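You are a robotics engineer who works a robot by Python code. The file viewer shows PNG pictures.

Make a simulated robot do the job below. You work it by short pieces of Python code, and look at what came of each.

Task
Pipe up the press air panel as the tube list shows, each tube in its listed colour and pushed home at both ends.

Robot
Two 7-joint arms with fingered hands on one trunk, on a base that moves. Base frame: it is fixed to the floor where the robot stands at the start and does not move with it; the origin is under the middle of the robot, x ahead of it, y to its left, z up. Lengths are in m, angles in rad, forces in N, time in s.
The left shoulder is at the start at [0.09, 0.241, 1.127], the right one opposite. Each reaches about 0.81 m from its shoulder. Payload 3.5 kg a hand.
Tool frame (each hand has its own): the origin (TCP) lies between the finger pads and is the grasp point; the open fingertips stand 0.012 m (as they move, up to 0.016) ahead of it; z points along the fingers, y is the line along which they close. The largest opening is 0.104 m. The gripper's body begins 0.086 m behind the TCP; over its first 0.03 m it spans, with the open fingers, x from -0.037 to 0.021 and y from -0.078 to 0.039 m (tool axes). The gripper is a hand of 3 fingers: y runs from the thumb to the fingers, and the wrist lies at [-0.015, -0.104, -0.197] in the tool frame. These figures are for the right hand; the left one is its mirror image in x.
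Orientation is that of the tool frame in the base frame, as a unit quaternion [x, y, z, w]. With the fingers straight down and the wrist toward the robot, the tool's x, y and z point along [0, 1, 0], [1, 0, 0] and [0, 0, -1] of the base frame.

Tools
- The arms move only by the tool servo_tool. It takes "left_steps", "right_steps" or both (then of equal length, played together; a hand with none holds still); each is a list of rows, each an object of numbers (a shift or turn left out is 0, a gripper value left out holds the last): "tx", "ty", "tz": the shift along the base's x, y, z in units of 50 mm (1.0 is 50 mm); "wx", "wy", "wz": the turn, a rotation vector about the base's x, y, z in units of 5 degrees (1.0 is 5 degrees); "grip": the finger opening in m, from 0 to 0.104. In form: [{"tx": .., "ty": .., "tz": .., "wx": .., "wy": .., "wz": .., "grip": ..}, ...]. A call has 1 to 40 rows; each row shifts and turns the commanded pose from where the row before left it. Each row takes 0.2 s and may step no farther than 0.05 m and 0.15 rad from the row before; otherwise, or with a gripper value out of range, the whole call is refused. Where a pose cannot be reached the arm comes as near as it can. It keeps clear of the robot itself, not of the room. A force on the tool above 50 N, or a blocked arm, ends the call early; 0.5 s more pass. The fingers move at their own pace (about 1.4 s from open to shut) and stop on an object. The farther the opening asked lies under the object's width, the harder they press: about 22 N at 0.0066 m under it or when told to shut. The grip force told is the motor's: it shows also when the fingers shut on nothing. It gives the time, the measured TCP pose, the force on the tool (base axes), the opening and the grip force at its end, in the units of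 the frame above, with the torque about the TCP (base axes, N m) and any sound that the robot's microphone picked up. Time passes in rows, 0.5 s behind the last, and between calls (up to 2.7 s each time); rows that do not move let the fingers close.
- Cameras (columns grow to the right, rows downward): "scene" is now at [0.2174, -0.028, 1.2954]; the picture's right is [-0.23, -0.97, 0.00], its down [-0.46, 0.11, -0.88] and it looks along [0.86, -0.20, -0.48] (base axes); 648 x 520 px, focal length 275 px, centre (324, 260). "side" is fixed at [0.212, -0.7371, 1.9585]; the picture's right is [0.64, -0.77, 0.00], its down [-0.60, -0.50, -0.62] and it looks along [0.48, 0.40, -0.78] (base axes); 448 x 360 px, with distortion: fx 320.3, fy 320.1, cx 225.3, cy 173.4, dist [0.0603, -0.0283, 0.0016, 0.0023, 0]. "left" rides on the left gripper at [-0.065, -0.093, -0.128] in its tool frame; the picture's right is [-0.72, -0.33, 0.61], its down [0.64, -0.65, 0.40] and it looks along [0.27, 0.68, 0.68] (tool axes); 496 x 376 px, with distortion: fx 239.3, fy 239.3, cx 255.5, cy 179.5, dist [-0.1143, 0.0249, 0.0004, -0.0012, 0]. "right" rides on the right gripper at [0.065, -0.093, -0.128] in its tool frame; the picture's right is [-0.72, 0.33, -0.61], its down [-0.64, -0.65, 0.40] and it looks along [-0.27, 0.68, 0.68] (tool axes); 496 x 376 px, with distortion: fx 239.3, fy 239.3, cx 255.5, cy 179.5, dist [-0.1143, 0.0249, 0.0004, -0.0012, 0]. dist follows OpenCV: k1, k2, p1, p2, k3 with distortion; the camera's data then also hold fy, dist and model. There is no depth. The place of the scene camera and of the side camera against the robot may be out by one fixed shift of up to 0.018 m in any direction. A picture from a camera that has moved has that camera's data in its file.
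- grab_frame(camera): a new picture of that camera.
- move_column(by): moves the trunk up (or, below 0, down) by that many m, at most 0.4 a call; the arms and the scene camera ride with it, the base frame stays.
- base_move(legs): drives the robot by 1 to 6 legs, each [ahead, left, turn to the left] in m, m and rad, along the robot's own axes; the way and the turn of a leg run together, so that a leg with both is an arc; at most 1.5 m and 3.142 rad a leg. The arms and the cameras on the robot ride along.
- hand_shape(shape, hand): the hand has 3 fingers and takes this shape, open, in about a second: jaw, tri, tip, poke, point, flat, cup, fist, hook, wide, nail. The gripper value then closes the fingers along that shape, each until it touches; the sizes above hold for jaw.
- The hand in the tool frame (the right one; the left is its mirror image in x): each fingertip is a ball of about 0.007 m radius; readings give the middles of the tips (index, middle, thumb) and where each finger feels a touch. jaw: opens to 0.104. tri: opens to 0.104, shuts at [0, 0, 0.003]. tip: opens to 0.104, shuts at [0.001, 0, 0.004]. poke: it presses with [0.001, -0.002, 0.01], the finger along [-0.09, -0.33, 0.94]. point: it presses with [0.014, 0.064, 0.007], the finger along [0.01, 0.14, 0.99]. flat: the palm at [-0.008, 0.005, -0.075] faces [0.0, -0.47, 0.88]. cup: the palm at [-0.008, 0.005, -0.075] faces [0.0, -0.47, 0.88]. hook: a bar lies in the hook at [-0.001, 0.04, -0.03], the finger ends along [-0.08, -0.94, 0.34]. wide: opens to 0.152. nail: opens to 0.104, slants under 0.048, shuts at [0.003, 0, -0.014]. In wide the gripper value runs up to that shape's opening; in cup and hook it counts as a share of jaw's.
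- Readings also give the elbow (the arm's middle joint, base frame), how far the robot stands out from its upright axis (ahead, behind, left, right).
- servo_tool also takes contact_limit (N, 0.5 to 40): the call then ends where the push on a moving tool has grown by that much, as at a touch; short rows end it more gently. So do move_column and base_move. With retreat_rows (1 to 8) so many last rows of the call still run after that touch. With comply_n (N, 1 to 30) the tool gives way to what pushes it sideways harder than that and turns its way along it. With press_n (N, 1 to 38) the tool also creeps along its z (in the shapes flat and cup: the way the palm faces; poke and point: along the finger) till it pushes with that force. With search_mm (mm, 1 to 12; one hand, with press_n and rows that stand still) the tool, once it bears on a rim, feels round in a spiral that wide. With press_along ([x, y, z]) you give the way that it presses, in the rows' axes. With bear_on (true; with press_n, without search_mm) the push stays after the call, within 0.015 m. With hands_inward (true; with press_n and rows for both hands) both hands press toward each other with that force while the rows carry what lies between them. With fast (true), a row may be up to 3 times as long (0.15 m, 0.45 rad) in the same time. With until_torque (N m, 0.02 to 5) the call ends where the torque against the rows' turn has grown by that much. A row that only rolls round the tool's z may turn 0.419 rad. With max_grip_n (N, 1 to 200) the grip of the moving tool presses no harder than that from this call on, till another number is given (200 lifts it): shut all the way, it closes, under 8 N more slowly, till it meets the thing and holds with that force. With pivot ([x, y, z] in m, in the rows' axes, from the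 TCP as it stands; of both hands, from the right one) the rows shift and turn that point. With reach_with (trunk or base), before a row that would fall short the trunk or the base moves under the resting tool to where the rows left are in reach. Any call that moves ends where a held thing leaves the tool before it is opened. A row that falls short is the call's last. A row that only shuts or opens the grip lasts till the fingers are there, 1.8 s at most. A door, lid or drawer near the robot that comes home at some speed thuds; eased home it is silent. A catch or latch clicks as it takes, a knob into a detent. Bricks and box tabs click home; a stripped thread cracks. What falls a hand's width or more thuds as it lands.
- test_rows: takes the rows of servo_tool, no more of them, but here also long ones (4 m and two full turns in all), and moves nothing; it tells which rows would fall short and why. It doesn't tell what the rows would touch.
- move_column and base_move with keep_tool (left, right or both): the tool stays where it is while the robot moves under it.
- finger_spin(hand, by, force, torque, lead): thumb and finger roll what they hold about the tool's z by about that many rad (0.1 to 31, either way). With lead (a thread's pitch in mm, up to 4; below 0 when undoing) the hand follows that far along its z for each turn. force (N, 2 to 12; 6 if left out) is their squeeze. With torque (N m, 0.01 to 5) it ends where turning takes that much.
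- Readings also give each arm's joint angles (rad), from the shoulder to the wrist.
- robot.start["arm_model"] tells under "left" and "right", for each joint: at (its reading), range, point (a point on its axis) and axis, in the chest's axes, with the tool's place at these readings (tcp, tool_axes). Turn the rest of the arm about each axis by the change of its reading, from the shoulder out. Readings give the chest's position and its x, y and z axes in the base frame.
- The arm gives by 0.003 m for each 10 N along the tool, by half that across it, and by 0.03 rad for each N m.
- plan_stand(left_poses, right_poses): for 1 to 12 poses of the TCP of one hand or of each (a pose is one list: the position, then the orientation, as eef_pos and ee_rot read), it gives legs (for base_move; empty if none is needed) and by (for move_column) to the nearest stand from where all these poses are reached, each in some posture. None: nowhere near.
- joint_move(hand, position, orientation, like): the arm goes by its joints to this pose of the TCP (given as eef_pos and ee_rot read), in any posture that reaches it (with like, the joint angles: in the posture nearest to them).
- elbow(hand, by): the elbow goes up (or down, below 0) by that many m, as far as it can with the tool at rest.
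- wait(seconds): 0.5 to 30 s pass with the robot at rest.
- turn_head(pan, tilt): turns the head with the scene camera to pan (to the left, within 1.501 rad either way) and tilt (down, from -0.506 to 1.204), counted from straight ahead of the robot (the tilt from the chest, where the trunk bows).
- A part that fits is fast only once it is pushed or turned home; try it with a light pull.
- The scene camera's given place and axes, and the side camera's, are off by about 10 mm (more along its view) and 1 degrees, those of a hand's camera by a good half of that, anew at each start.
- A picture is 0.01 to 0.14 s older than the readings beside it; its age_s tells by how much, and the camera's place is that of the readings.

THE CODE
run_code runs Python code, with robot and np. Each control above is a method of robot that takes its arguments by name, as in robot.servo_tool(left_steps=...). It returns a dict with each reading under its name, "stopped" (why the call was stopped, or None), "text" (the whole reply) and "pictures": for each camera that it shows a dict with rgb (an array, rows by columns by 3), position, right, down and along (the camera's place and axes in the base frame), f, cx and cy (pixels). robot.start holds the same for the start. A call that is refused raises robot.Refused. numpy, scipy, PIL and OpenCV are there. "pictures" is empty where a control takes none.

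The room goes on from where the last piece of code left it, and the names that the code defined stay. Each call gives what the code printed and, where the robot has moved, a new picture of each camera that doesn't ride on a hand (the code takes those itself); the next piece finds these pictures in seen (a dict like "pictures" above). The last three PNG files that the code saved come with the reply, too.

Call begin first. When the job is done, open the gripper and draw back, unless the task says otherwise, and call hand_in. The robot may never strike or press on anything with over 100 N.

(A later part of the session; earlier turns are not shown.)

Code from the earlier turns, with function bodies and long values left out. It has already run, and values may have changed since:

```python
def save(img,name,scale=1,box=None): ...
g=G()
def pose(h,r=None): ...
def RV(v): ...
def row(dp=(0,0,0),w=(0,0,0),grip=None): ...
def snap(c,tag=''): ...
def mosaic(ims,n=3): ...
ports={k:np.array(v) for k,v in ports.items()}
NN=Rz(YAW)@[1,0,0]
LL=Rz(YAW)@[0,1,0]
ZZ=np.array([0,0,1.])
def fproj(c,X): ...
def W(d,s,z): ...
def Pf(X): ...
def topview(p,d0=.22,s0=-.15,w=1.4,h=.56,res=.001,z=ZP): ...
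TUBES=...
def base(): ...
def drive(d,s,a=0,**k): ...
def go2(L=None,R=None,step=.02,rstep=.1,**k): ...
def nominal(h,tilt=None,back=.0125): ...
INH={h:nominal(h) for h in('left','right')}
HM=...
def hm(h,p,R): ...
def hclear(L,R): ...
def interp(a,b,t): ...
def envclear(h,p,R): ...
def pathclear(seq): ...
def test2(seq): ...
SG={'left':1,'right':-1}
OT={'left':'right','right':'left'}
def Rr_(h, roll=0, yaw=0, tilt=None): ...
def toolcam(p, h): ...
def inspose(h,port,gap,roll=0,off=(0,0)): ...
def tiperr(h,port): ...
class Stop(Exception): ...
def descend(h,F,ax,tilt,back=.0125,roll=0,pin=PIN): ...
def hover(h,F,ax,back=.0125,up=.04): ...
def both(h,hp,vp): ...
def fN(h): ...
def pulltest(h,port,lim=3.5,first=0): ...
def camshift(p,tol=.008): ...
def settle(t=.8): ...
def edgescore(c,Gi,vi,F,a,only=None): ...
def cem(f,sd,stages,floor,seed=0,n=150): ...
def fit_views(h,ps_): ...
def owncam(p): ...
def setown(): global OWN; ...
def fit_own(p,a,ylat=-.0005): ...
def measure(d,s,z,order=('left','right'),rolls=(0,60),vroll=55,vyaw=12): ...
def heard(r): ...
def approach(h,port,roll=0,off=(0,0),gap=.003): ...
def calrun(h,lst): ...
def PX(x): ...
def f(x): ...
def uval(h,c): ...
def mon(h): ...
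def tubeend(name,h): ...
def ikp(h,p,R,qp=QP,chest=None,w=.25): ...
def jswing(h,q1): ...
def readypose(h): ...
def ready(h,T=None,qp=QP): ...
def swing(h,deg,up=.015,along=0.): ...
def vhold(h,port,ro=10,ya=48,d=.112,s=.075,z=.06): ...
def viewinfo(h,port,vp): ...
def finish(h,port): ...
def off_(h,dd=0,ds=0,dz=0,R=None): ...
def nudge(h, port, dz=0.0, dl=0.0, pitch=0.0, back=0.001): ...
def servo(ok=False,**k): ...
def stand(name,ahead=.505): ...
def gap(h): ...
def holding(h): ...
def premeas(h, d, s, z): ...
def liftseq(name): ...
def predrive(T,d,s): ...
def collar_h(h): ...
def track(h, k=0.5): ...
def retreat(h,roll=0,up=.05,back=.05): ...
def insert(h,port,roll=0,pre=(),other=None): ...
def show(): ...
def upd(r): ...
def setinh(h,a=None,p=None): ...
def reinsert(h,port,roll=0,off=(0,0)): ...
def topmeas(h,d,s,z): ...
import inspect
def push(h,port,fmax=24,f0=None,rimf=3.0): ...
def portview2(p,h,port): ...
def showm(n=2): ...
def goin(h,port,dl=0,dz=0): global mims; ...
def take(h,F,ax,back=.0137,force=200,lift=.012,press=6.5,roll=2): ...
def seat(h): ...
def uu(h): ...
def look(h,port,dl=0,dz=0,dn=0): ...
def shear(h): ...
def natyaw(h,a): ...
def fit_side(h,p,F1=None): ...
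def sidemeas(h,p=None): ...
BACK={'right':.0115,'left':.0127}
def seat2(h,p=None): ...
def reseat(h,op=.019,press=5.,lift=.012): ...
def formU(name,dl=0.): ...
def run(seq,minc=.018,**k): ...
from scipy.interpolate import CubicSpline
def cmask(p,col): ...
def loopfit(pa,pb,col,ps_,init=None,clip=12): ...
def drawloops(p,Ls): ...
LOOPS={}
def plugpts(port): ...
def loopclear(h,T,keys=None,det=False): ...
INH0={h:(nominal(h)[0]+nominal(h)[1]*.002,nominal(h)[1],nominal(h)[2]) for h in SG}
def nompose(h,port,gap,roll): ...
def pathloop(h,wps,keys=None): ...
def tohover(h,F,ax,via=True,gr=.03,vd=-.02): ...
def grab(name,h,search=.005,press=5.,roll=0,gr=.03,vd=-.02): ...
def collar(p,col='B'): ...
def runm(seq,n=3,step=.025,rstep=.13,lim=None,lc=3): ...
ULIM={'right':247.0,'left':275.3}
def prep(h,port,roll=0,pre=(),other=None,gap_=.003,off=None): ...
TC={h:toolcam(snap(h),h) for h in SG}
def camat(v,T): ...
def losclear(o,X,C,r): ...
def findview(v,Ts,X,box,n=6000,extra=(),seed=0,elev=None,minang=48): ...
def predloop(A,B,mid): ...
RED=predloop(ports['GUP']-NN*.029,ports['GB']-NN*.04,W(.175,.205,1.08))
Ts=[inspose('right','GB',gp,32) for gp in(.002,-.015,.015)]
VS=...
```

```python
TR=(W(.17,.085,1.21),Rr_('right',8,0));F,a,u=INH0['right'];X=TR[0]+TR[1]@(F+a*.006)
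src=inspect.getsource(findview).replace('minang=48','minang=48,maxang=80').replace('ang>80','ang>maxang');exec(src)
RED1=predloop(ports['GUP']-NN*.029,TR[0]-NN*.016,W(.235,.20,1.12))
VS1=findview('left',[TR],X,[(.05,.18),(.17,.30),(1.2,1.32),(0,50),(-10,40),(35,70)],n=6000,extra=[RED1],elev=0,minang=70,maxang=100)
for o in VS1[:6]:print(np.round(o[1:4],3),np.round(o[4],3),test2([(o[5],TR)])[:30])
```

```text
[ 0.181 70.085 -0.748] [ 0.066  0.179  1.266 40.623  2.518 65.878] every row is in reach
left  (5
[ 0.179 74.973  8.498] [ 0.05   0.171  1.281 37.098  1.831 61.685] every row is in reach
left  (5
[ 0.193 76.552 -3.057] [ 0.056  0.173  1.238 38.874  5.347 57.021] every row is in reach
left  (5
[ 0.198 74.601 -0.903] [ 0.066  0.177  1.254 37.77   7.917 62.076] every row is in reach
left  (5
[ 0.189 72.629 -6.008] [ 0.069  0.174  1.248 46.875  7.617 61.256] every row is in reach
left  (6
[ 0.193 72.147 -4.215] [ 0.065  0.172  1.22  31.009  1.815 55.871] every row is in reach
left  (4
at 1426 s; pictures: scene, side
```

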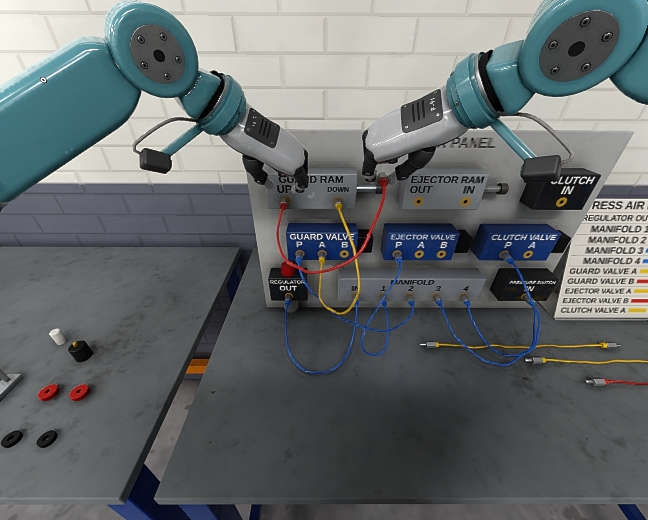

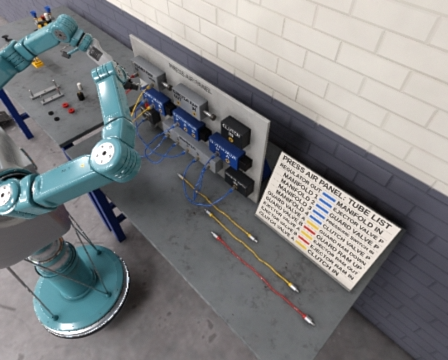

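```python
ULIM['right']=245.5
runm([(None,TR)],3,step=.018)
runm([((W(.066,.19,1.26),Rr_('left',30,10,60)),None)],1)
mims=[];sidemeas('right');showm();print(g.st['right_fingertips'],gap('right'))
def axseat(h):
    F,a,u=INH[h];ft=np.array(g.st[h+'_fingertips']);m=(ft[0]+ft[2])/2;x=(m-F)-a*((m-F)@a);print('axis above tips %.1f behind %.1f'%(-x@u*1000,(F-m)@a*1000))
axseat('right')
```

```text
r 248.2/-0.4 | r 248.0/-0.4 | r 248.5/-0.4 | 
r 248.6/-0.4 | 
   right t 1430.8 collar [248.7  214.44] u 248.6 gf 9.8 w 0.0085
ylat -0.2 right tip vs nominal (fwd,left,up) mm [ 1.7 -1.  -1.2] yaw -3.9 pitch up -0.0
[(array([ 0.9,  2.4, -3.5]), 122), (array([ -0.2,   5.4, -12.6]), 128), (array([ 0.3,  4.2, -9.1]), 122)]
right tip vs nominal (fwd,left,up) mm [ 1.  -0.1  8.4] yaw 0.0 pitch up 12.6
ylat -0.2 right tip vs nominal (fwd,left,up) mm [ 0.4 -0.7  7.2] yaw -3.3 pitch up 12.6
[[-0.0002, 0.0117, 0.0052], [-0.0079, -0.0027, -0.0593], [0.0002, -0.013, 0.0032]] 0.0247
axis above tips 2.1 behind 13.4
at 1431 s; pictures: scene, side, m.png
```

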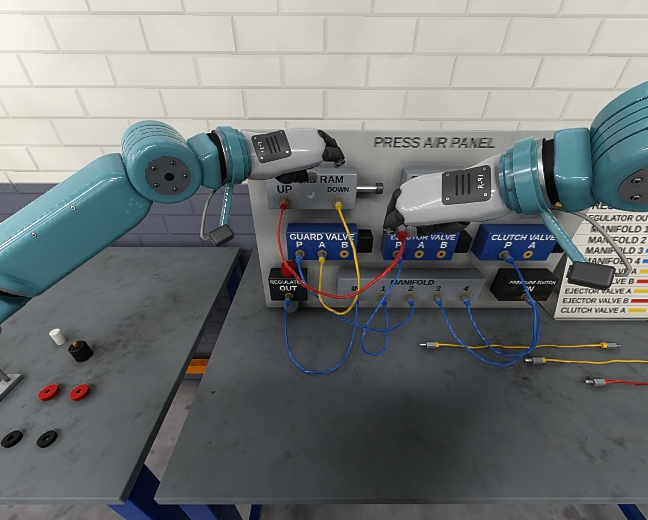

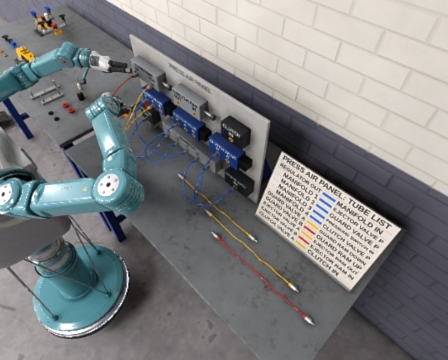

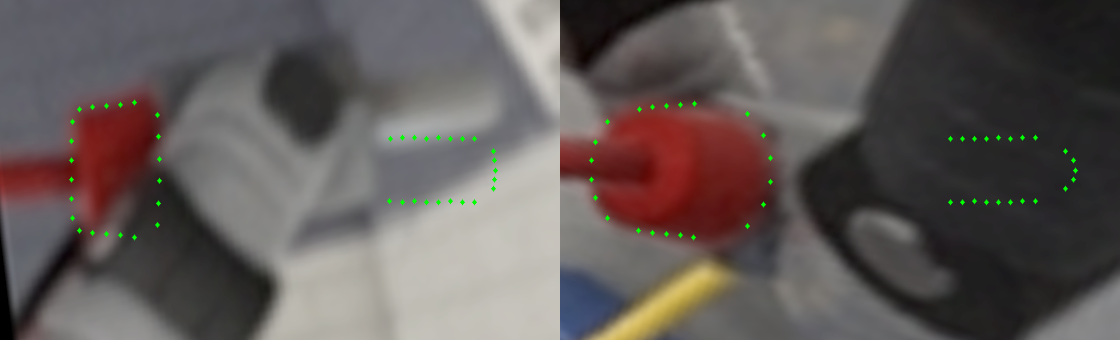

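```python
def setpitch(h,deg,p=None):
    F0,a0,u0=nominal(h);a=a0*np.cos(np.radians(deg))+u0*np.sin(np.radians(deg));return setinh(h,natyaw(h,a),p or snap(h))
mims=[setpitch('right',3.7)];axseat('right')
for ro in(28,32,36):
  for wp in([(.14,.075,1.16,20),(.07,.10,1.105,ro)],[(.12,.085,1.16,20),(.06,.115,1.10,ro)]):
    wps=[(W(*w[:3]),Rr_('right',w[3],0)) for w in wp]+[inspose('right','GB',.01,ro),inspose('right','GB',-.016,ro)]
    T0=pose('right');o=[]
    for T in wps:
        cs=[loopclear('right',interp(T0,T,t),['GA','M1']) for t in np.linspace(0,1,10)];o.append([min(c[k] for c in cs) for k in('GA','M1','plug')]);T0=T
    print(ro,wp,o)
VW=(W(.065,.215,1.235),Rr_('left',0,30,90));print(test2([(VW,wps[0]),(None,wps[1]),(None,wps[2]),(None,inspose('right','GB',-.03,32))]),pathclear([(VW,wps[0]),(None,wps[1]),(None,wps[2])]))
```

```text
ylat -0.2 right tip vs nominal (fwd,left,up) mm [ 1.4 -0.9  1.4] yaw -3.8 pitch up 3.7
axis above tips 0.3 behind 13.3
28 [(0.14, 0.075, 1.16, 20), (0.07, 0.1, 1.105, 28)] [[47, 107, 119], [15, 46, 60], [1, 19, 22], [2, 5, 21]]
28 [(0.12, 0.085, 1.16, 20), (0.06, 0.115, 1.1, 28)] [[37, 104, 97], [4, 46, 58], [-2, 19, 22], [2, 5, 21]]
32 [(0.14, 0.075, 1.16, 20), (0.07, 0.1, 1.105, 32)] [[47, 107, 119], [17, 43, 59], [4, 12, 23], [7, -3, 21]]
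32 [(0.12, 0.085, 1.16, 20), (0.06, 0.115, 1.1, 32)] [[37, 104, 97], [7, 43, 58], [1, 12, 23], [7, -3, 21]]
36 [(0.14, 0.075, 1.16, 20), (0.07, 0.1, 1.105, 36)] [[47, 107, 119], [19, 41, 59], [7, 6, 23], [11, -10, 22]]
36 [(0.12, 0.085, 1.16, 20), (0.06, 0.115, 1.1, 36)] [[37, 104, 97], [9, 41, 57], [5, 6, 23], [11, -10, 22]]
every row is in reach
left  (8 rows) [[0.086 0.048 0.276 0.16 ]
 [0.087 0.048 0.189 0.168]
 [0.094 0.028 0.156 0.186]]
at 1431 s; pictures: scene, side
```

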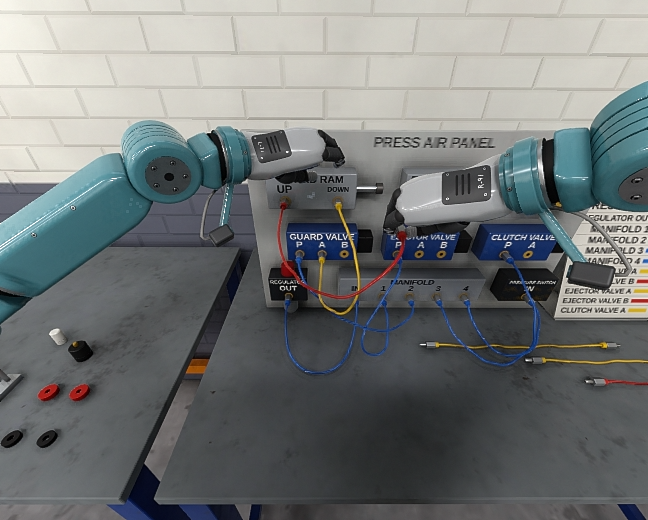

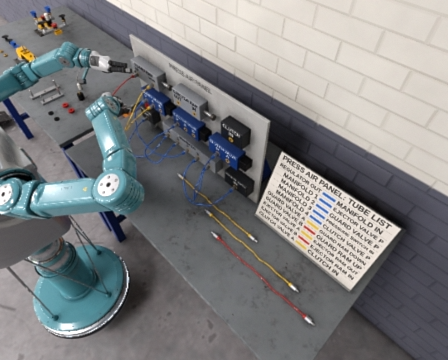

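```python
runm([(VW,(W(.14,.075,1.16),Rr_('right',20,0))),(None,(W(.075,.10,1.105),Rr_('right',30,0)))],3,step=.015,rstep=.08)
settle(.5);print(fN('right'),seat2('right'),gap('right'));save(np.hstack([snap('left')['rgb'],snap('right')['rgb']]),'r.png',1.6)
```

```text
r 248.5/-0.4 | r 248.4/-0.4 | r 248.5/-0.4 | 
r 248.7/-0.4 | r 249.2/-0.4 | r 248.6/-0.4 | 
[ 0.1 -0.2 -0. ] seat -0.1 (plug -3.1 tips -3.0) behind front 13.2 0.0247
at 1439 s; pictures: scene, side, r.png
```

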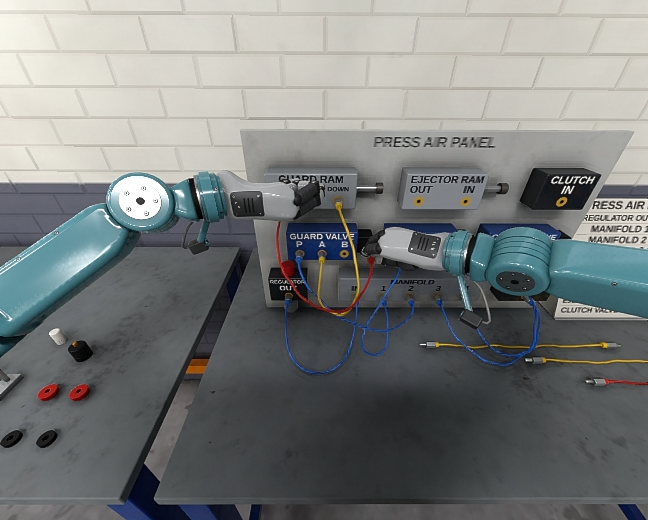

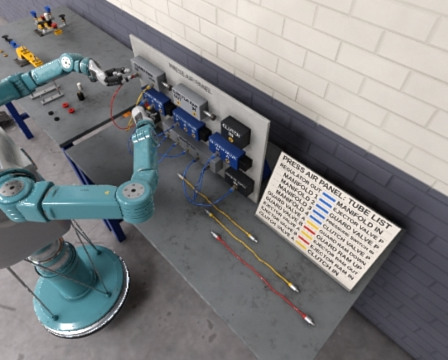

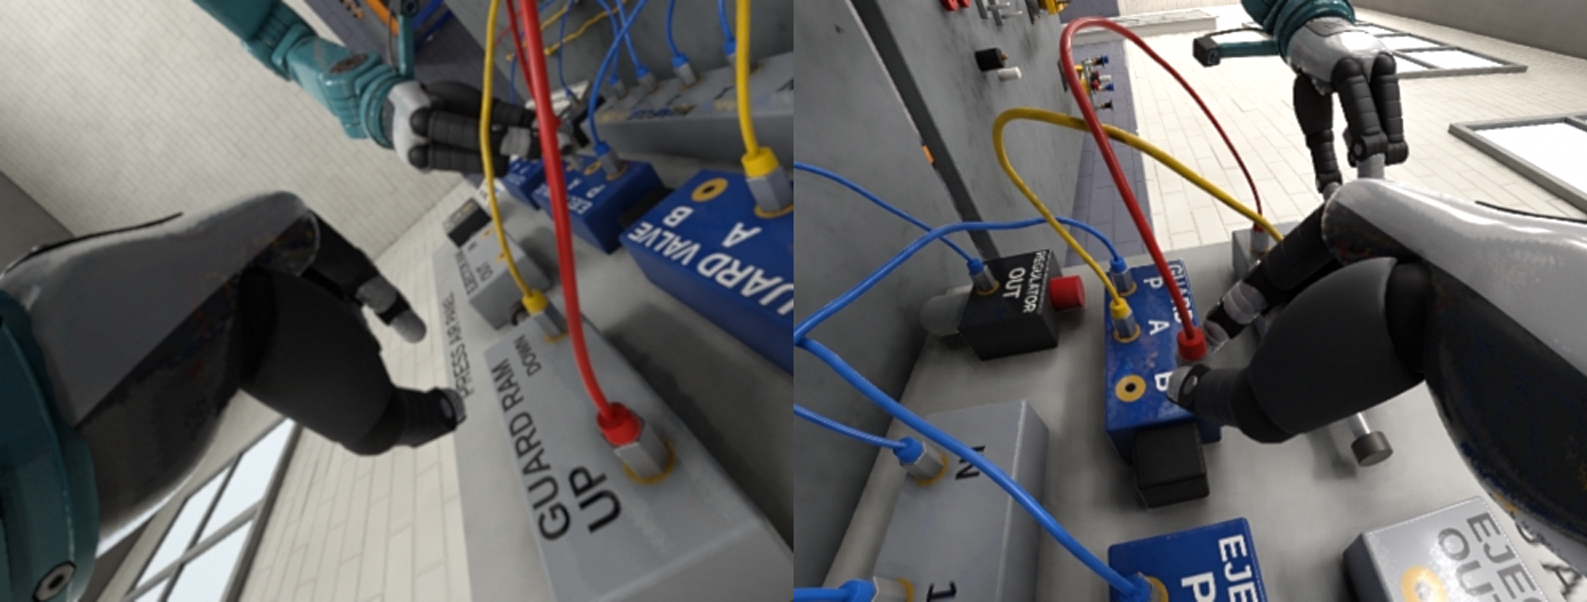

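```python
mims=[]
def prep(h,port,roll=0,pre=(),other=None,gap_=.003,off=None,g0=.014):
    off=off or {'left':(-.0005,-.0008),'right':(-.001,-.001)}[h]
    seq=list(pre)+[both(h,inspose(h,port,g0,roll),other)]
    t=test2(seq+[both(h,inspose(h,port,-.03,roll),None)]);print(pathclear(seq),t,[pathloop(k,[s_[i] for s_ in seq if s_[i] is not None]) for i,k in enumerate(('left','right'))])
    if not t.startswith('every'): raise Stop(t)
    run(seq,step=.016,rstep=.1);settle(.5);mims.append(setinh(h,natyaw(h,INH[h][1]),mon(h)));approach(h,port,roll,off,gap=gap_);settle(.5);print('F',fN(h),tiperr(h,port),shear(h))
    g.pv=snap(OT[h]);mims.append(portview2(g.pv,h,port));showm()
prep('right','GB',30,g0=.010,off=(-.0012,-.0004))
save(np.hstack([g.pv['rgb'],snap('right')['rgb']]),'r.png',1.6)
```

```text
[[0.093 0.028 0.169 0.185]] every row is in reach
left  (3 rows) [[], [1]]
   right t 1440.5 collar [248.49 214.39] u 248.4 gf 10.4 w 0.0085
ylat 0.0 right tip vs nominal (fwd,left,up) mm [ 1.8 -0.8  0.8] yaw -3.8 pitch up 3.7
approach err [-0.5  0.5  1. ] [0.3 0.9 0.5] [-0.2 -0.2]
F [-0.2  0.5 -0.2] (array([ 2.2, -1.1, -1.4]), array([-0.1, -0.2])) -0.4
at 1444 s; pictures: scene, side, m.png, r.png
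```

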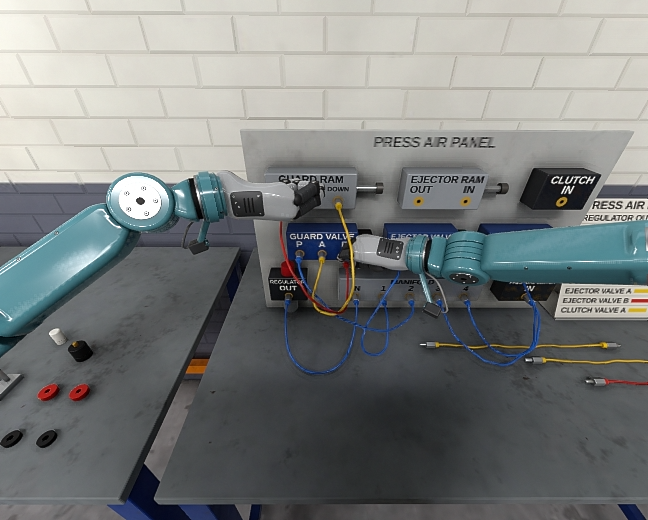

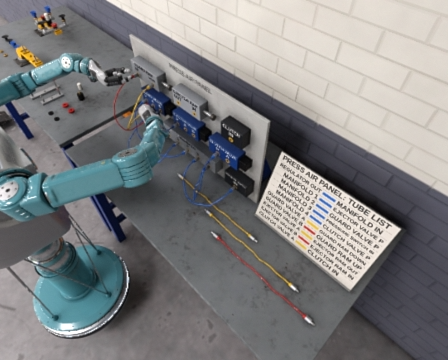

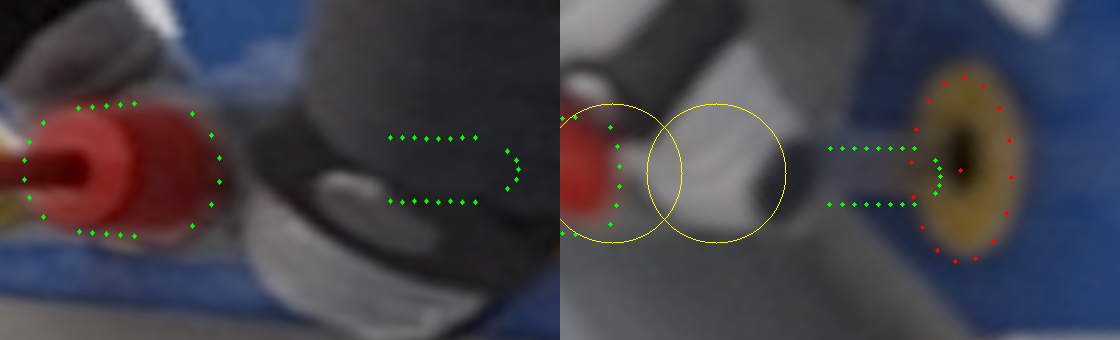

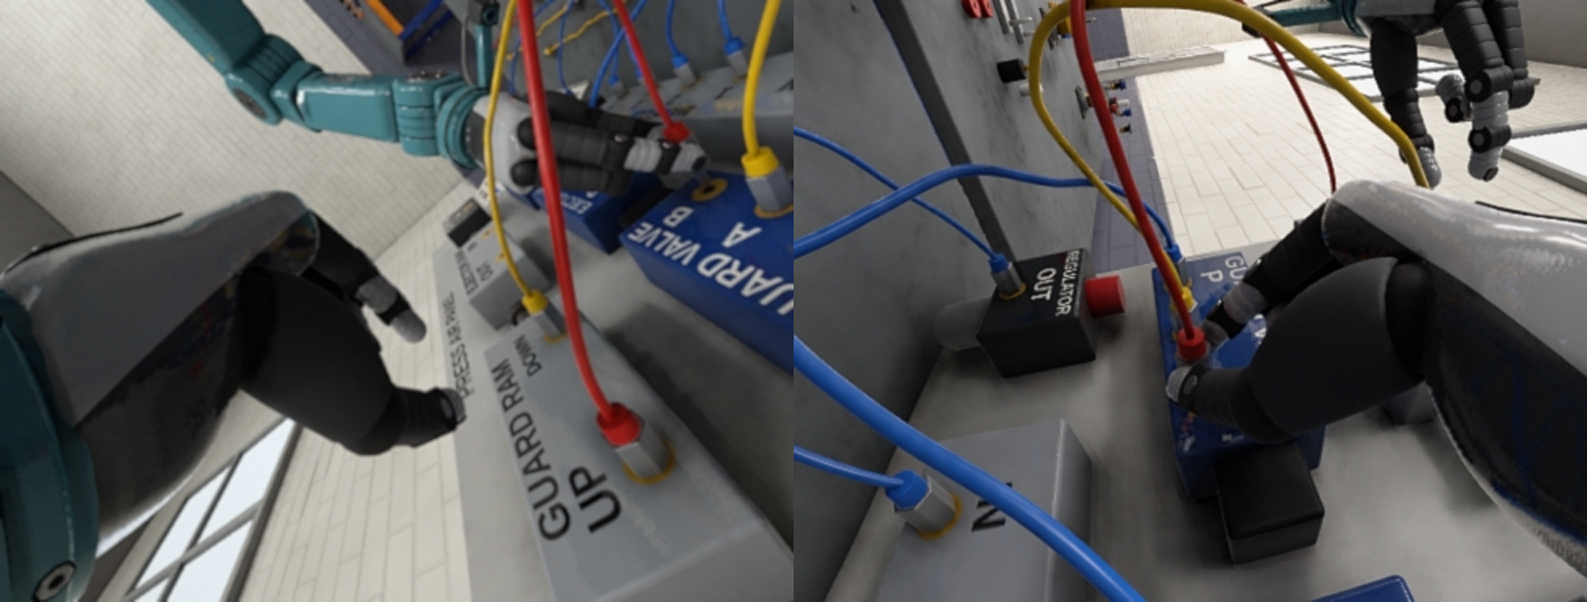

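```python
goin('right','GB',0.1,.9);showm()
```

```text
[ 0.3 -1.3 -0.8] [ 0.4  0.3 -0.2] 10;  [ 0.1 -0.4 -1. ] [ 0.2 -0.2 -0. ] 10;  [-2.9 -0.5 -1. ] [ 0.2 -0.3 -0.1] 10;  [-3.2 -1.8 -0.3] [ 0.8  0.  -0.4] 10;  [-5.4 -1.9 -0.9] [1.8 0.2 0.1] 12;  [-5.6 -1.4 -0.8] [ 3.3 -0.7 -0.5] 22;  [-8.7 -2.2  0.4] [ 2.8 -0.4 -0.3] 22;  [-9.  -0.5 -0. ] [ 4.9 -1.1 -1.1] 22;  [-10.9  -0.8   0.3] [ 6.5 -0.3 -0. ] 22;  [-11.1  -0.3   0. ] [ 9.7 -0.2  0.1] 22;  [-12.9   0.1   1.2] [11.  -0.6  0.2] 22;SOUND: heard: snap
  [-16.1   0.5   0. ] [ 9.4 -0.5 -0.1] 22;
snap
eased [-15.2  -0.3   0.2] [1.9 0.6 0.5]
pull [-13.4  -0.1  -2.5] [-1.1  1.8  0.3]
pull [-13.   -0.1  -2.9] [-2.8  0.5  0.2]
pull ok True
at 1461 s; pictures: scene, side, m.png
```

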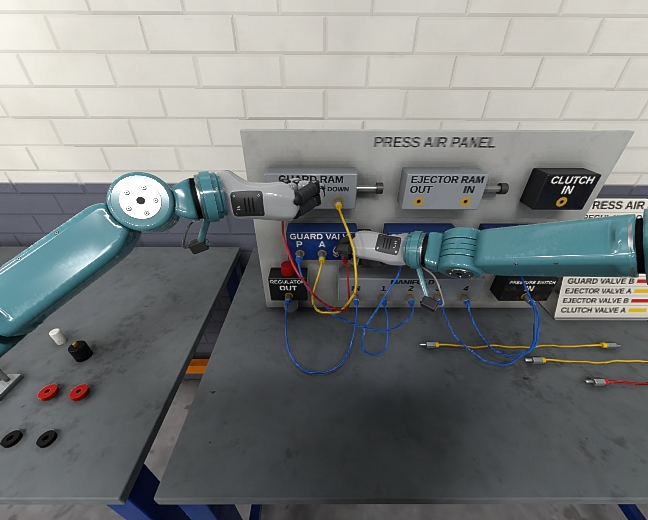

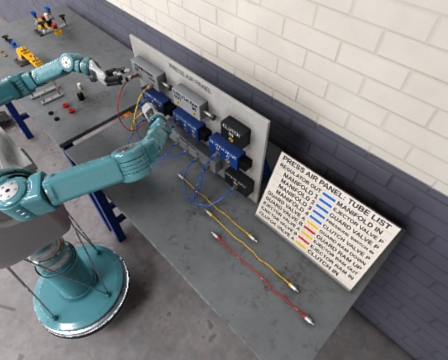

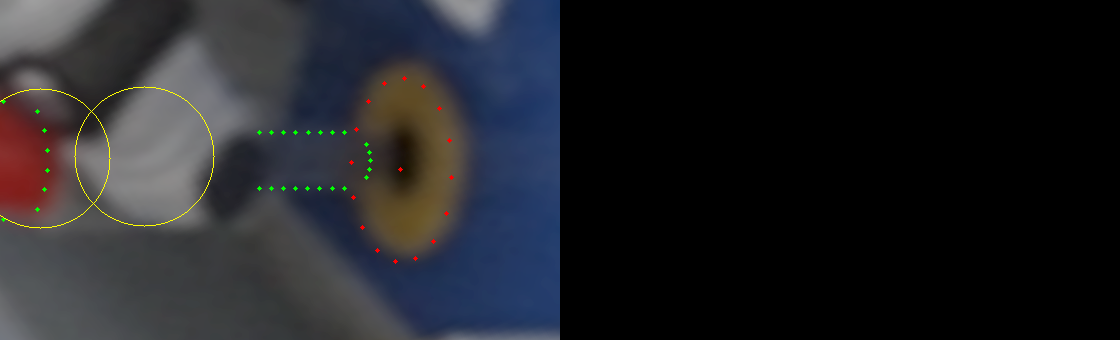

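```python
p,R=pose('right');u=RV(NN*np.radians(30))@ZZ
wps=[(p+u*.022-NN*.006,R),(W(.06,.10,1.11),Rr_('right',30,0)),(W(.14,.055,1.17),Rr_('right',20,0)),(W(.21,.03,1.21),Rr_('right',0,0))]
print(pathloop('right',wps,['GA','M1']))
for T in wps[:3]:
    r=go2(None,T,step=.012,rstep=.08,contact_limit=4)
    if r['stopped']: raise Stop('snag')
run([((W(.12,.27,1.30),Rr_('left',0,20,70)),wps[3]),((W(.22,.34,1.27),Rr_('left',0,0)),None)],step=.03,rstep=.14);settle(.5)
g.v3=(snap('scene'),snap('left'),snap('right'))
LOOPS['GA']=loopfit('GA','GDN','Y',g.v3,init=LOOPS['GA'][[10,20,30,39,49]]);LOOPS['GB']=loopfit('GB','GUP','R',g.v3)
LOOPS['M1']=loopfit('M1','EP','B',g.v3+g.v1,init=np.array([W(.085,.048,.915),W(.135,.07,.895),W(.155,.095,.93),W(.14,.07,.99),W(.09,.04,1.04)]),clip=5)
for a_ in('GA','GB','M1'):print(a_,(np.array([Pf(x) for x in LOOPS[a_][::7]])*1000).round().astype(int).tolist())
save(np.hstack([drawloops(g.v3[0],LOOPS.values())[100:476,150:600],drawloops(g.v3[1],LOOPS.values()),drawloops(g.v3[2],LOOPS.values())]),'m.png',1.3)
```

```text
[-6, 6, 19, 69]
GA [[29, 193, 1063], [67, 205, 1044], [102, 206, 1023], [133, 189, 1022], [150, 158, 1057], [139, 138, 1093], [113, 136, 1126], [86, 146, 1159], [47, 158, 1178]]
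GB [[29, 145, 1063], [70, 141, 1052], [114, 141, 1041], [150, 157, 1044], [160, 189, 1069], [147, 219, 1099], [121, 242, 1128], [90, 257, 1156], [49, 263, 1176]]
M1 [[29, 48, 943], [69, 45, 925], [105, 52, 901], [130, 77, 893], [135, 107, 923], [120, 107, 960], [101, 83, 998], [82, 57, 1033], [47, 38, 1056]]
at 1473 s; pictures: scene, side, m.png
```

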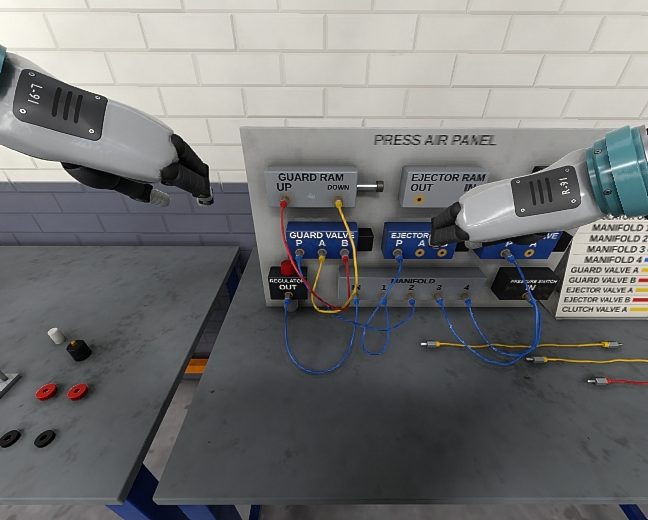

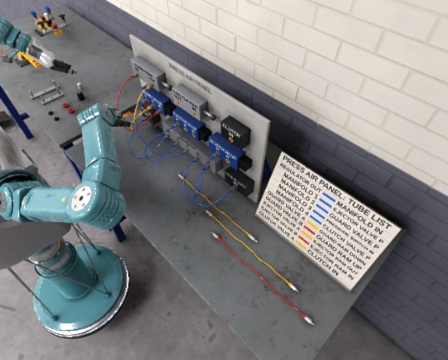

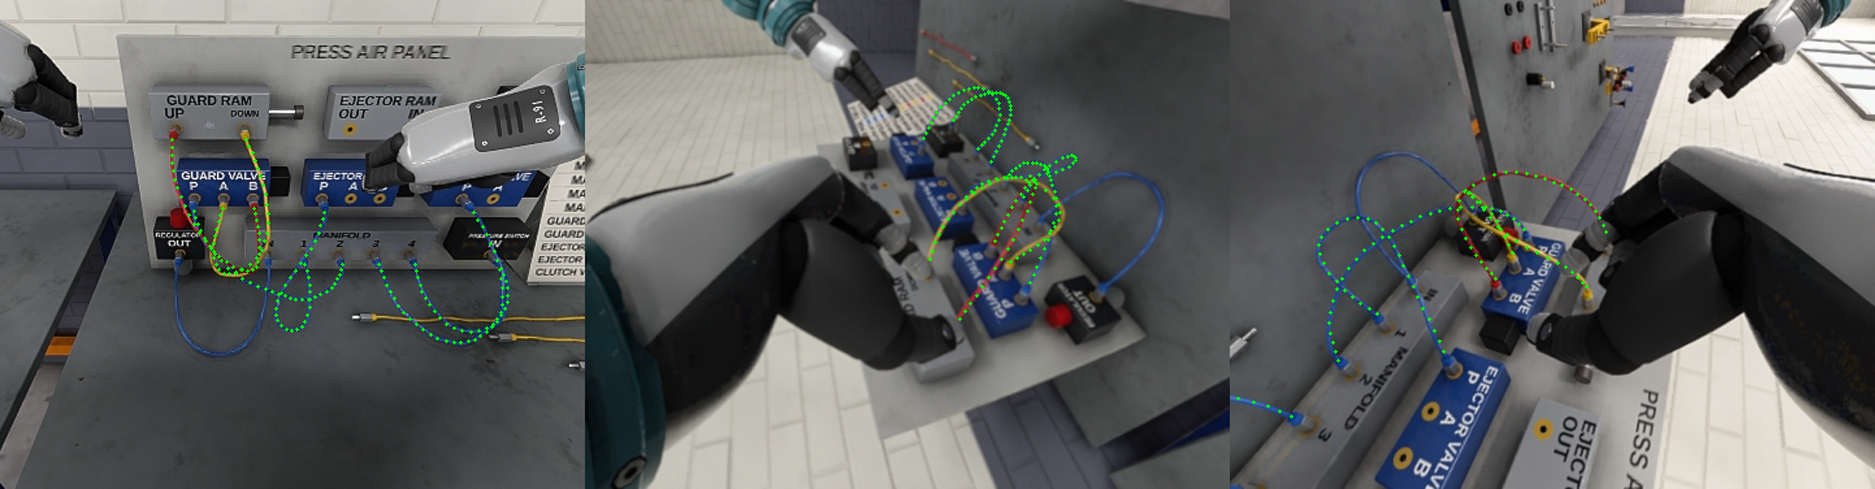

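```python
COL='Y';ims=[];fims=[]
run([((W(.22,.33,1.22),Rr_('left',0,0)),(W(.22,.02,1.22),Rr_('right',0,0)))],step=.035,rstep=.14)
drive(.72,-.52);ready('left');ready('right')
run([((W(.24,-.27,1.10),Rr_('left',0,-20)),None)],step=.03)
T=pose('left');print([loopclear('left',(T[0]+NN*x,T[1]),['M3','M4']) for x in(0,.045,.09)])
drive(.635,-.52)
for ds in(0,.06,.095):
    F,ax=tubeend('Y2','left');F=F-LL*ds;print(ds,loopclear('left',hover('left',F,ax,up=0),['M3','M4']),loopclear('left',hover('left',F,ax),['M3','M4']))
grab('Y2','right',vd=0.0)
save(mosaic(fims,1),'f.png');save(mosaic(ims,4),'o.png')
```

```text
base [ 0.7245 -0.5192  0.017 ]
left [ 1.44  1.32 -1.33  2.34  0.91 -0.82 -0.25] 0.0 [0.2192 0.1962 0.2188 1.2092]
[1.391, 1.321, -1.281, 2.335, 0.92, -0.824, -0.265]
right [ 1.44  1.31 -1.33  2.34  0.9  -0.83 -0.24] 0.0 [0.2198 0.1962 0.3278 1.2081]
[1.475, 1.318, -1.356, 2.344, 0.915, -0.827, -0.239]
[{'M3': 221, 'M4': 151, 'plug': 209}, {'M3': 196, 'M4': 119, 'plug': 168}, {'M3': 175, 'M4': 91, 'plug': 127}]
base [ 0.6362 -0.521   0.017 ]
0 {'M3': 5, 'M4': 68, 'plug': 51} {'M3': 2, 'M4': 53, 'plug': 50}
0.06 {'M3': 56, 'M4': 122, 'plug': 82} {'M3': 48, 'M4': 111, 'plug': 76}
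0.095 {'M3': 88, 'M4': 155, 'plug': 106} {'M3': 80, 'M4': 145, 'plug': 99}
plug [array([ 0.1244, -0.6988]), array([ 0.1247, -0.6997])] yaw -89.7 roll 36 e 10.0
plug [array([ 0.1244, -0.6997])] yaw -89.3 roll 39 e 9.7
touch at [-0.   0.3 -1.4] True None
pressed [ 0.3 -0.3  4. ] [[0.0037, 0.0241, 0.0122], None, [0.0028, -0.0267, 0.0126]] [[-0.0002, 0.0218, 0.0034], [-0.0088, -0.0034, -0.047], [-0.0009, -0.0231, 0.0032]]
[-0.9  0.1  5.6] [[0.0011, 0.0107, 0.0059], None, [-0.0001, -0.0066, 0.0033]] [[0.0, 0.0134, 0.0042], [-0.0091, -0.0041, -0.0491], [-0.0004, -0.012, 0.0038]]
   right t 1493.4 collar [249.92 213.69] u 249.5 gf 22.4 w 0.0091
   right t 1494.5 collar [248.65 214.86] u 248.8 gf 9.9 w 0.0073
[[0.0012, 0.0078, 0.0047], None, [-0.0004, -0.0079, 0.0029]] [[0.0028, 0.0121, 0.0051], [-0.0084, -0.0032, -0.0578], [0.0002, -0.0125, 0.0033]]
shear 2.6 (248.7, array([248.58, 214.8 ])) seat 0.9 (plug -3.2 tips -4.0) behind front 14.8
at 1495 s; pictures: scene, side, f.png, o.png
```

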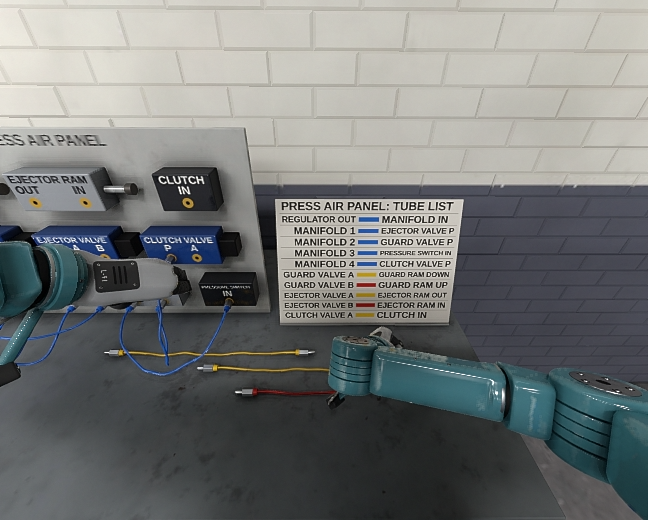

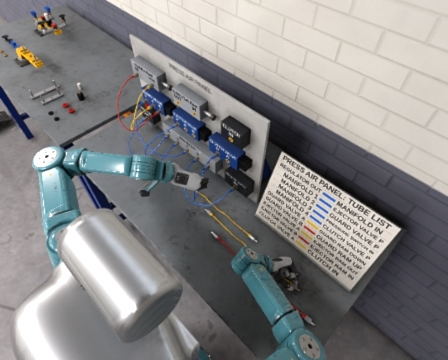

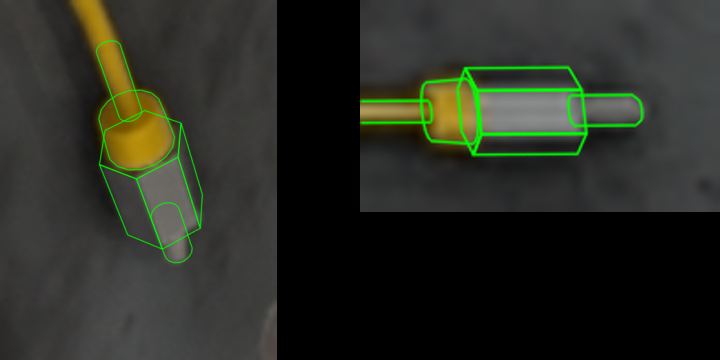

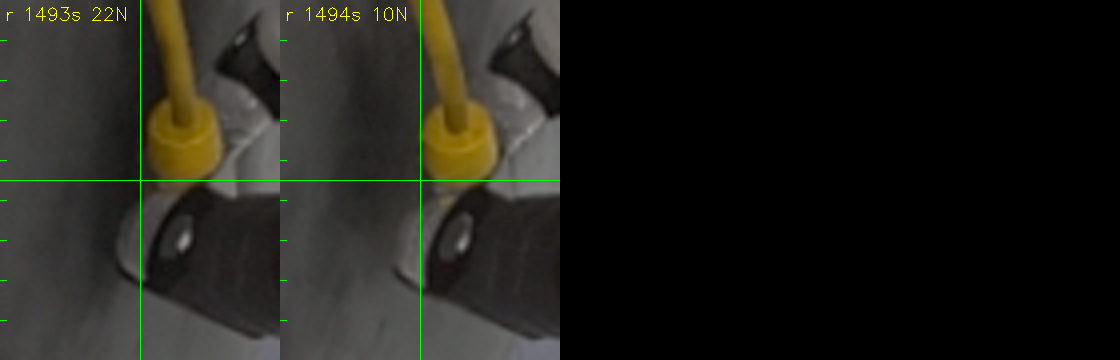

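```python
ims=[];fims=[]
u0=uu('right')[0]
servo(right_steps=[row(-LL*.01)]*5);print(uu('right'),shear('right'))
swing('right',10,up=.01);swing('right',30,up=.005);settle(.5);print(uu('right'),shear('right'),seat2('right'))
ps=snap('scene');save(topview(ps,.14,-.38,.3,.18,.0003),'t.png')
```

```text
(248.8, array([249.22, 213.8 ])) -0.8
(249.5, array([249.56, 214.46])) 0.1 seat 0.3 (plug -2.6 tips -2.9) behind front 14.0
at 1500 s; pictures: scene, side, t.png
```

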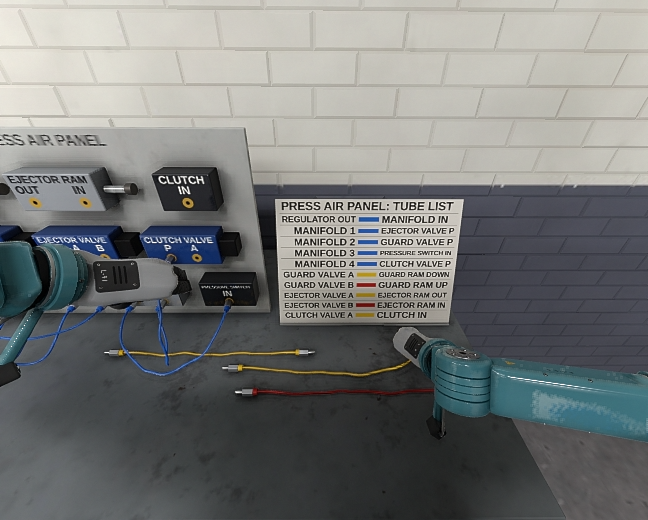

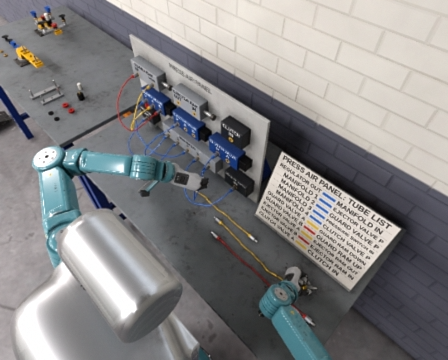

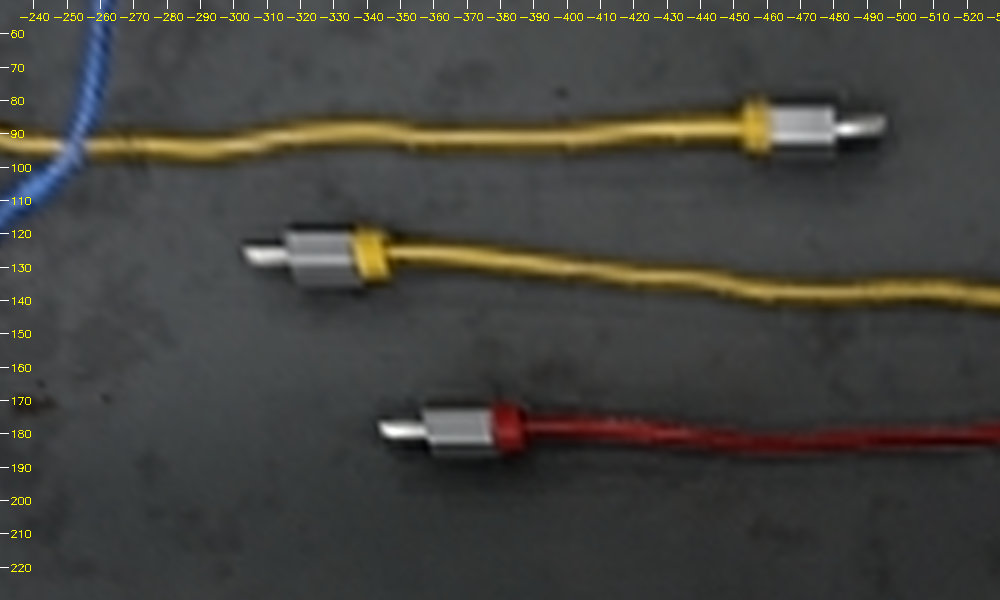

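```python
TUBES['Y2']=((.126,-.326),(.125,-.738));BACK['left']=.0115
grab('Y2','left',.005,gr=.026,vd=.04,press=4.5);print(uu('right'),seat2('right'))
save(mosaic(fims,1),'f.png');save(mosaic(ims,4),'o.png')
```

```text
plug [array([ 0.1245, -0.3153]), array([ 0.1244, -0.3162])] yaw 90.5 roll 34 e 13.3
plug [array([ 0.1248, -0.3162])] yaw 90.8 roll 40 e 16.0
touch at [ 0.2 -0.3 -1.4] True [[-0.0033, 0.0221, 0.0116], None, [-0.0028, -0.0234, 0.0118]]
pressed [-0.   0.5  3.7] [[-0.0034, 0.0223, 0.012], None, [-0.0028, -0.0254, 0.012]] [[0.0, 0.0195, 0.0027], [0.0091, -0.0043, -0.0469], [0.0009, -0.0209, 0.0031]]
[-0.9 -0.2  5.2] [[-0.0017, 0.0102, 0.0065], None, [-0.0012, -0.0088, 0.0034]] [[-0.0009, 0.012, 0.0049], [0.0085, -0.0048, -0.0506], [-0.0002, -0.0128, 0.0024]]
   left t 1508.5 collar [270.44 213.05] u 273.4 gf 22.2 w 0.0089
   left t 1509.7 collar [270.76 214.49] u 273.0 gf 9.8 w 0.0082
[[-0.0014, 0.0071, 0.0052], None, [-0.0012, -0.0095, 0.0031]] [[-0.0011, 0.0107, 0.0046], [0.0085, -0.003, -0.0587], [-0.0001, -0.0139, 0.0033]]
shear 1.0 (273.2, array([270.78, 214.1 ])) seat 1.0 (plug -2.3 tips -3.2) behind front 12.0
(249.4, array([249.88, 213.72])) seat 0.3 (plug -2.6 tips -2.9) behind front 13.5
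at 1510 s; pictures: scene, side, f.png, o.png
```

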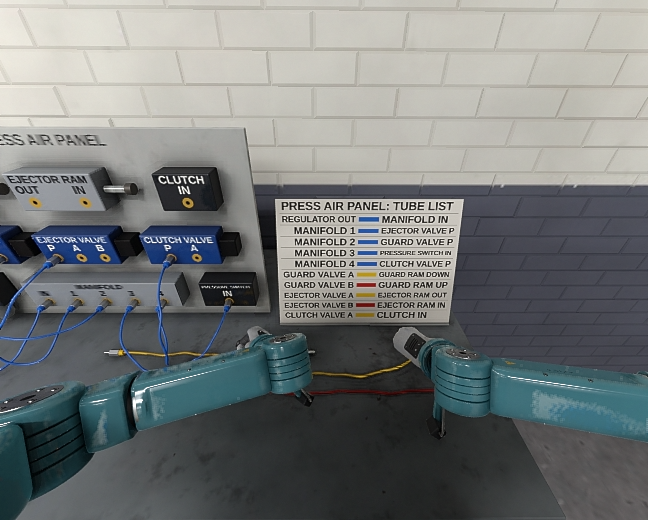

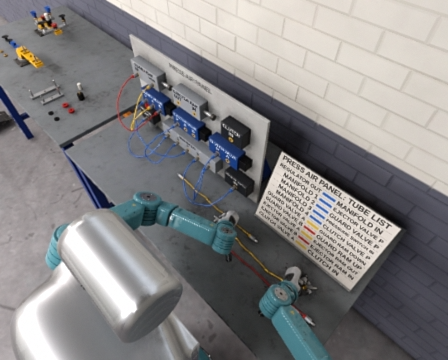

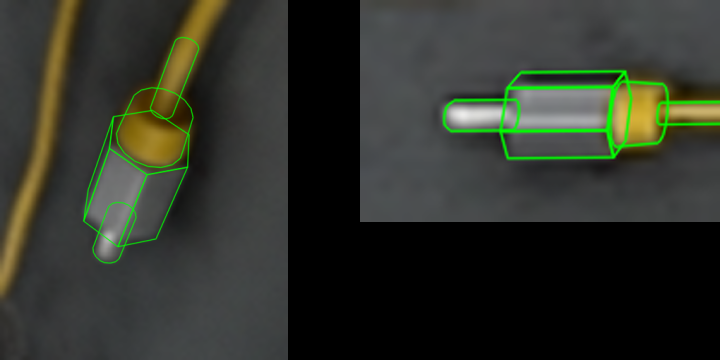

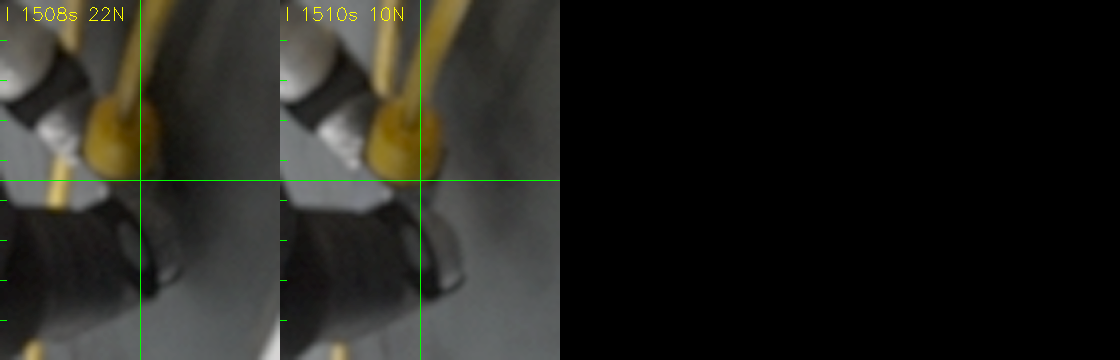

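```python
ULIM={'right':uu('right')[0]-2.5,'left':uu('left')[0]+2.5}
def formU(name,dl=0.,back=None):
    L1,R1=liftseq(name)[0];sh=NN*dl
    runm([((L1[0]+sh+ZZ*.01,L1[1]),(R1[0]+sh,R1[1]))],4,step=.018,rstep=.1)
    if back: drive(*back)
    b=base();L,R=premeas('left',b[0]-.56,b[1]-.055,1.03)
    runm([((L[0]+LL*.035-ZZ*.04+NN*.02,Rr_('left',0,-15)),(R[0]-LL*.06-NN*.02-ZZ*.01,Rr_('right',0,-5))),(L,R)],3,step=.018,rstep=.1)
ims=[];mims=[]
formU('Y2',-.025,(.73,-.50))
sidemeas('left');axseat('left');showm();print(seat2('right'))
```

```text
l 272.2/0.1 r 249.8/0.1 | l 272.2/0.1 r 250.2/0.1 | l 272.3/0.1 r 250.2/1.8 | l 272.2/0.1 r 250.2/1.8 | 
base [ 0.7267 -0.4995  0.017 ]
l 272.8/0.1 r 249.3/0.4 | l 272.5/0.1 r 249.5/0.4 | l 271.7/0.1 r 249.8/0.4 | 
l 271.8/-0.8 r 249.8/0.4 | l 272.2/-0.8 r 250.0/0.4 | l 272.1/-0.8 r 249.6/0.4 | 
   left t 1524.1 collar [270.03 214.73] u 272.2 gf 10.4 w 0.0092
ylat -1.2 left tip vs nominal (fwd,left,up) mm [-0.6  2.2  0.6] yaw 4.6 pitch up 0.0
[(array([-1.8, -0. ,  0.7]), 159), (array([-1.8,  0. ,  0.7]), 159), (array([-1.7,  0. ,  0.7]), 159)]
left tip vs nominal (fwd,left,up) mm [-2.3  1.2  0.4] yaw 0.0 pitch up -0.7
ylat -1.2 left tip vs nominal (fwd,left,up) mm [-0.5  2.2  0.2] yaw 4.6 pitch up -0.7
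axis above tips 1.1 behind 12.2
seat 0.6 (plug -2.3 tips -3.0) behind front 12.9
at 1524 s; pictures: scene, side, m.png
```

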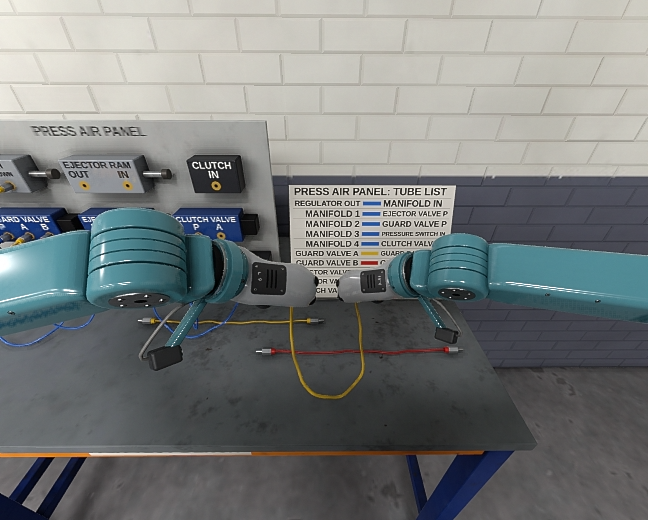

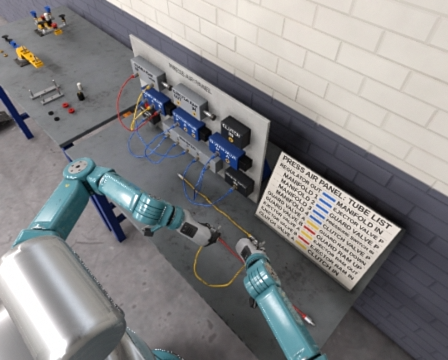

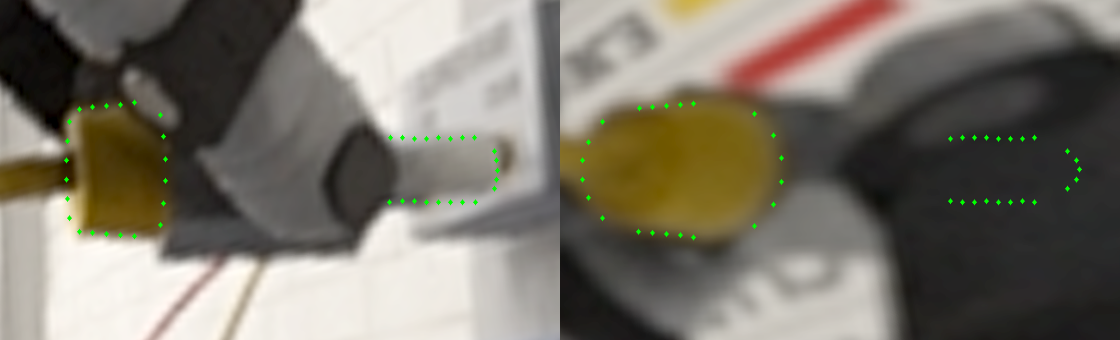

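```python
mims=[]
T=((W(.17,.02,1.255),Rr_('left',-8,0)),(W(.17,-.145,1.22),Rr_('right',0,0)))
runm([predrive(T,.655,-.06)],4,step=.018,rstep=.1)
drive(.70,-.06);print(uu('left'),uu('right'))
drive(.655,-.06)
runm([((W(.10,.012,1.215),Rr_('left',-12,0)),(W(.105,-.15,1.26),Rr_('right',0,0)))],2,step=.018)
prep('left','EOUT',-12);print(uu('right'))
```

```text
l 273.2/-1.1 r 250.7/1.3 | l 272.6/0.8 r 250.5/1.3 | l 272.4/0.8 r 249.8/1.0 | l 272.5/0.8 r 249.8/1.0 | 
base [ 0.6986 -0.0645  0.1316]
(273.3, array([270.91, 214.15])) (249.9, array([250.  , 214.33]))
base [ 0.6597 -0.0603  0.418 ]
l 273.3/0.8 r 249.6/1.0 | l 272.6/0.3 r 249.9/1.0 | 
[[0.067 0.03  0.309 0.185]] every row is in reach
left  (3 rows) [[103], []]
   left t 1538.8 collar [270.76 214.51] u 273.0 gf 10.2 w 0.0088
ylat -1.4 left tip vs nominal (fwd,left,up) mm [-1.4  1.3 -0.5] yaw 2.1 pitch up -0.7
approach err [-0.4  0.9 -0. ] [0.6 0.5 1. ] [0.  0.1]
F [ 0.2  0.1 -0. ] (array([ 2.9,  0.4, -2.3]), array([0. , 0.1])) 0.3
(249.7, array([249.5 , 215.02]))
at 1543 s; pictures: scene, side, m.png
```

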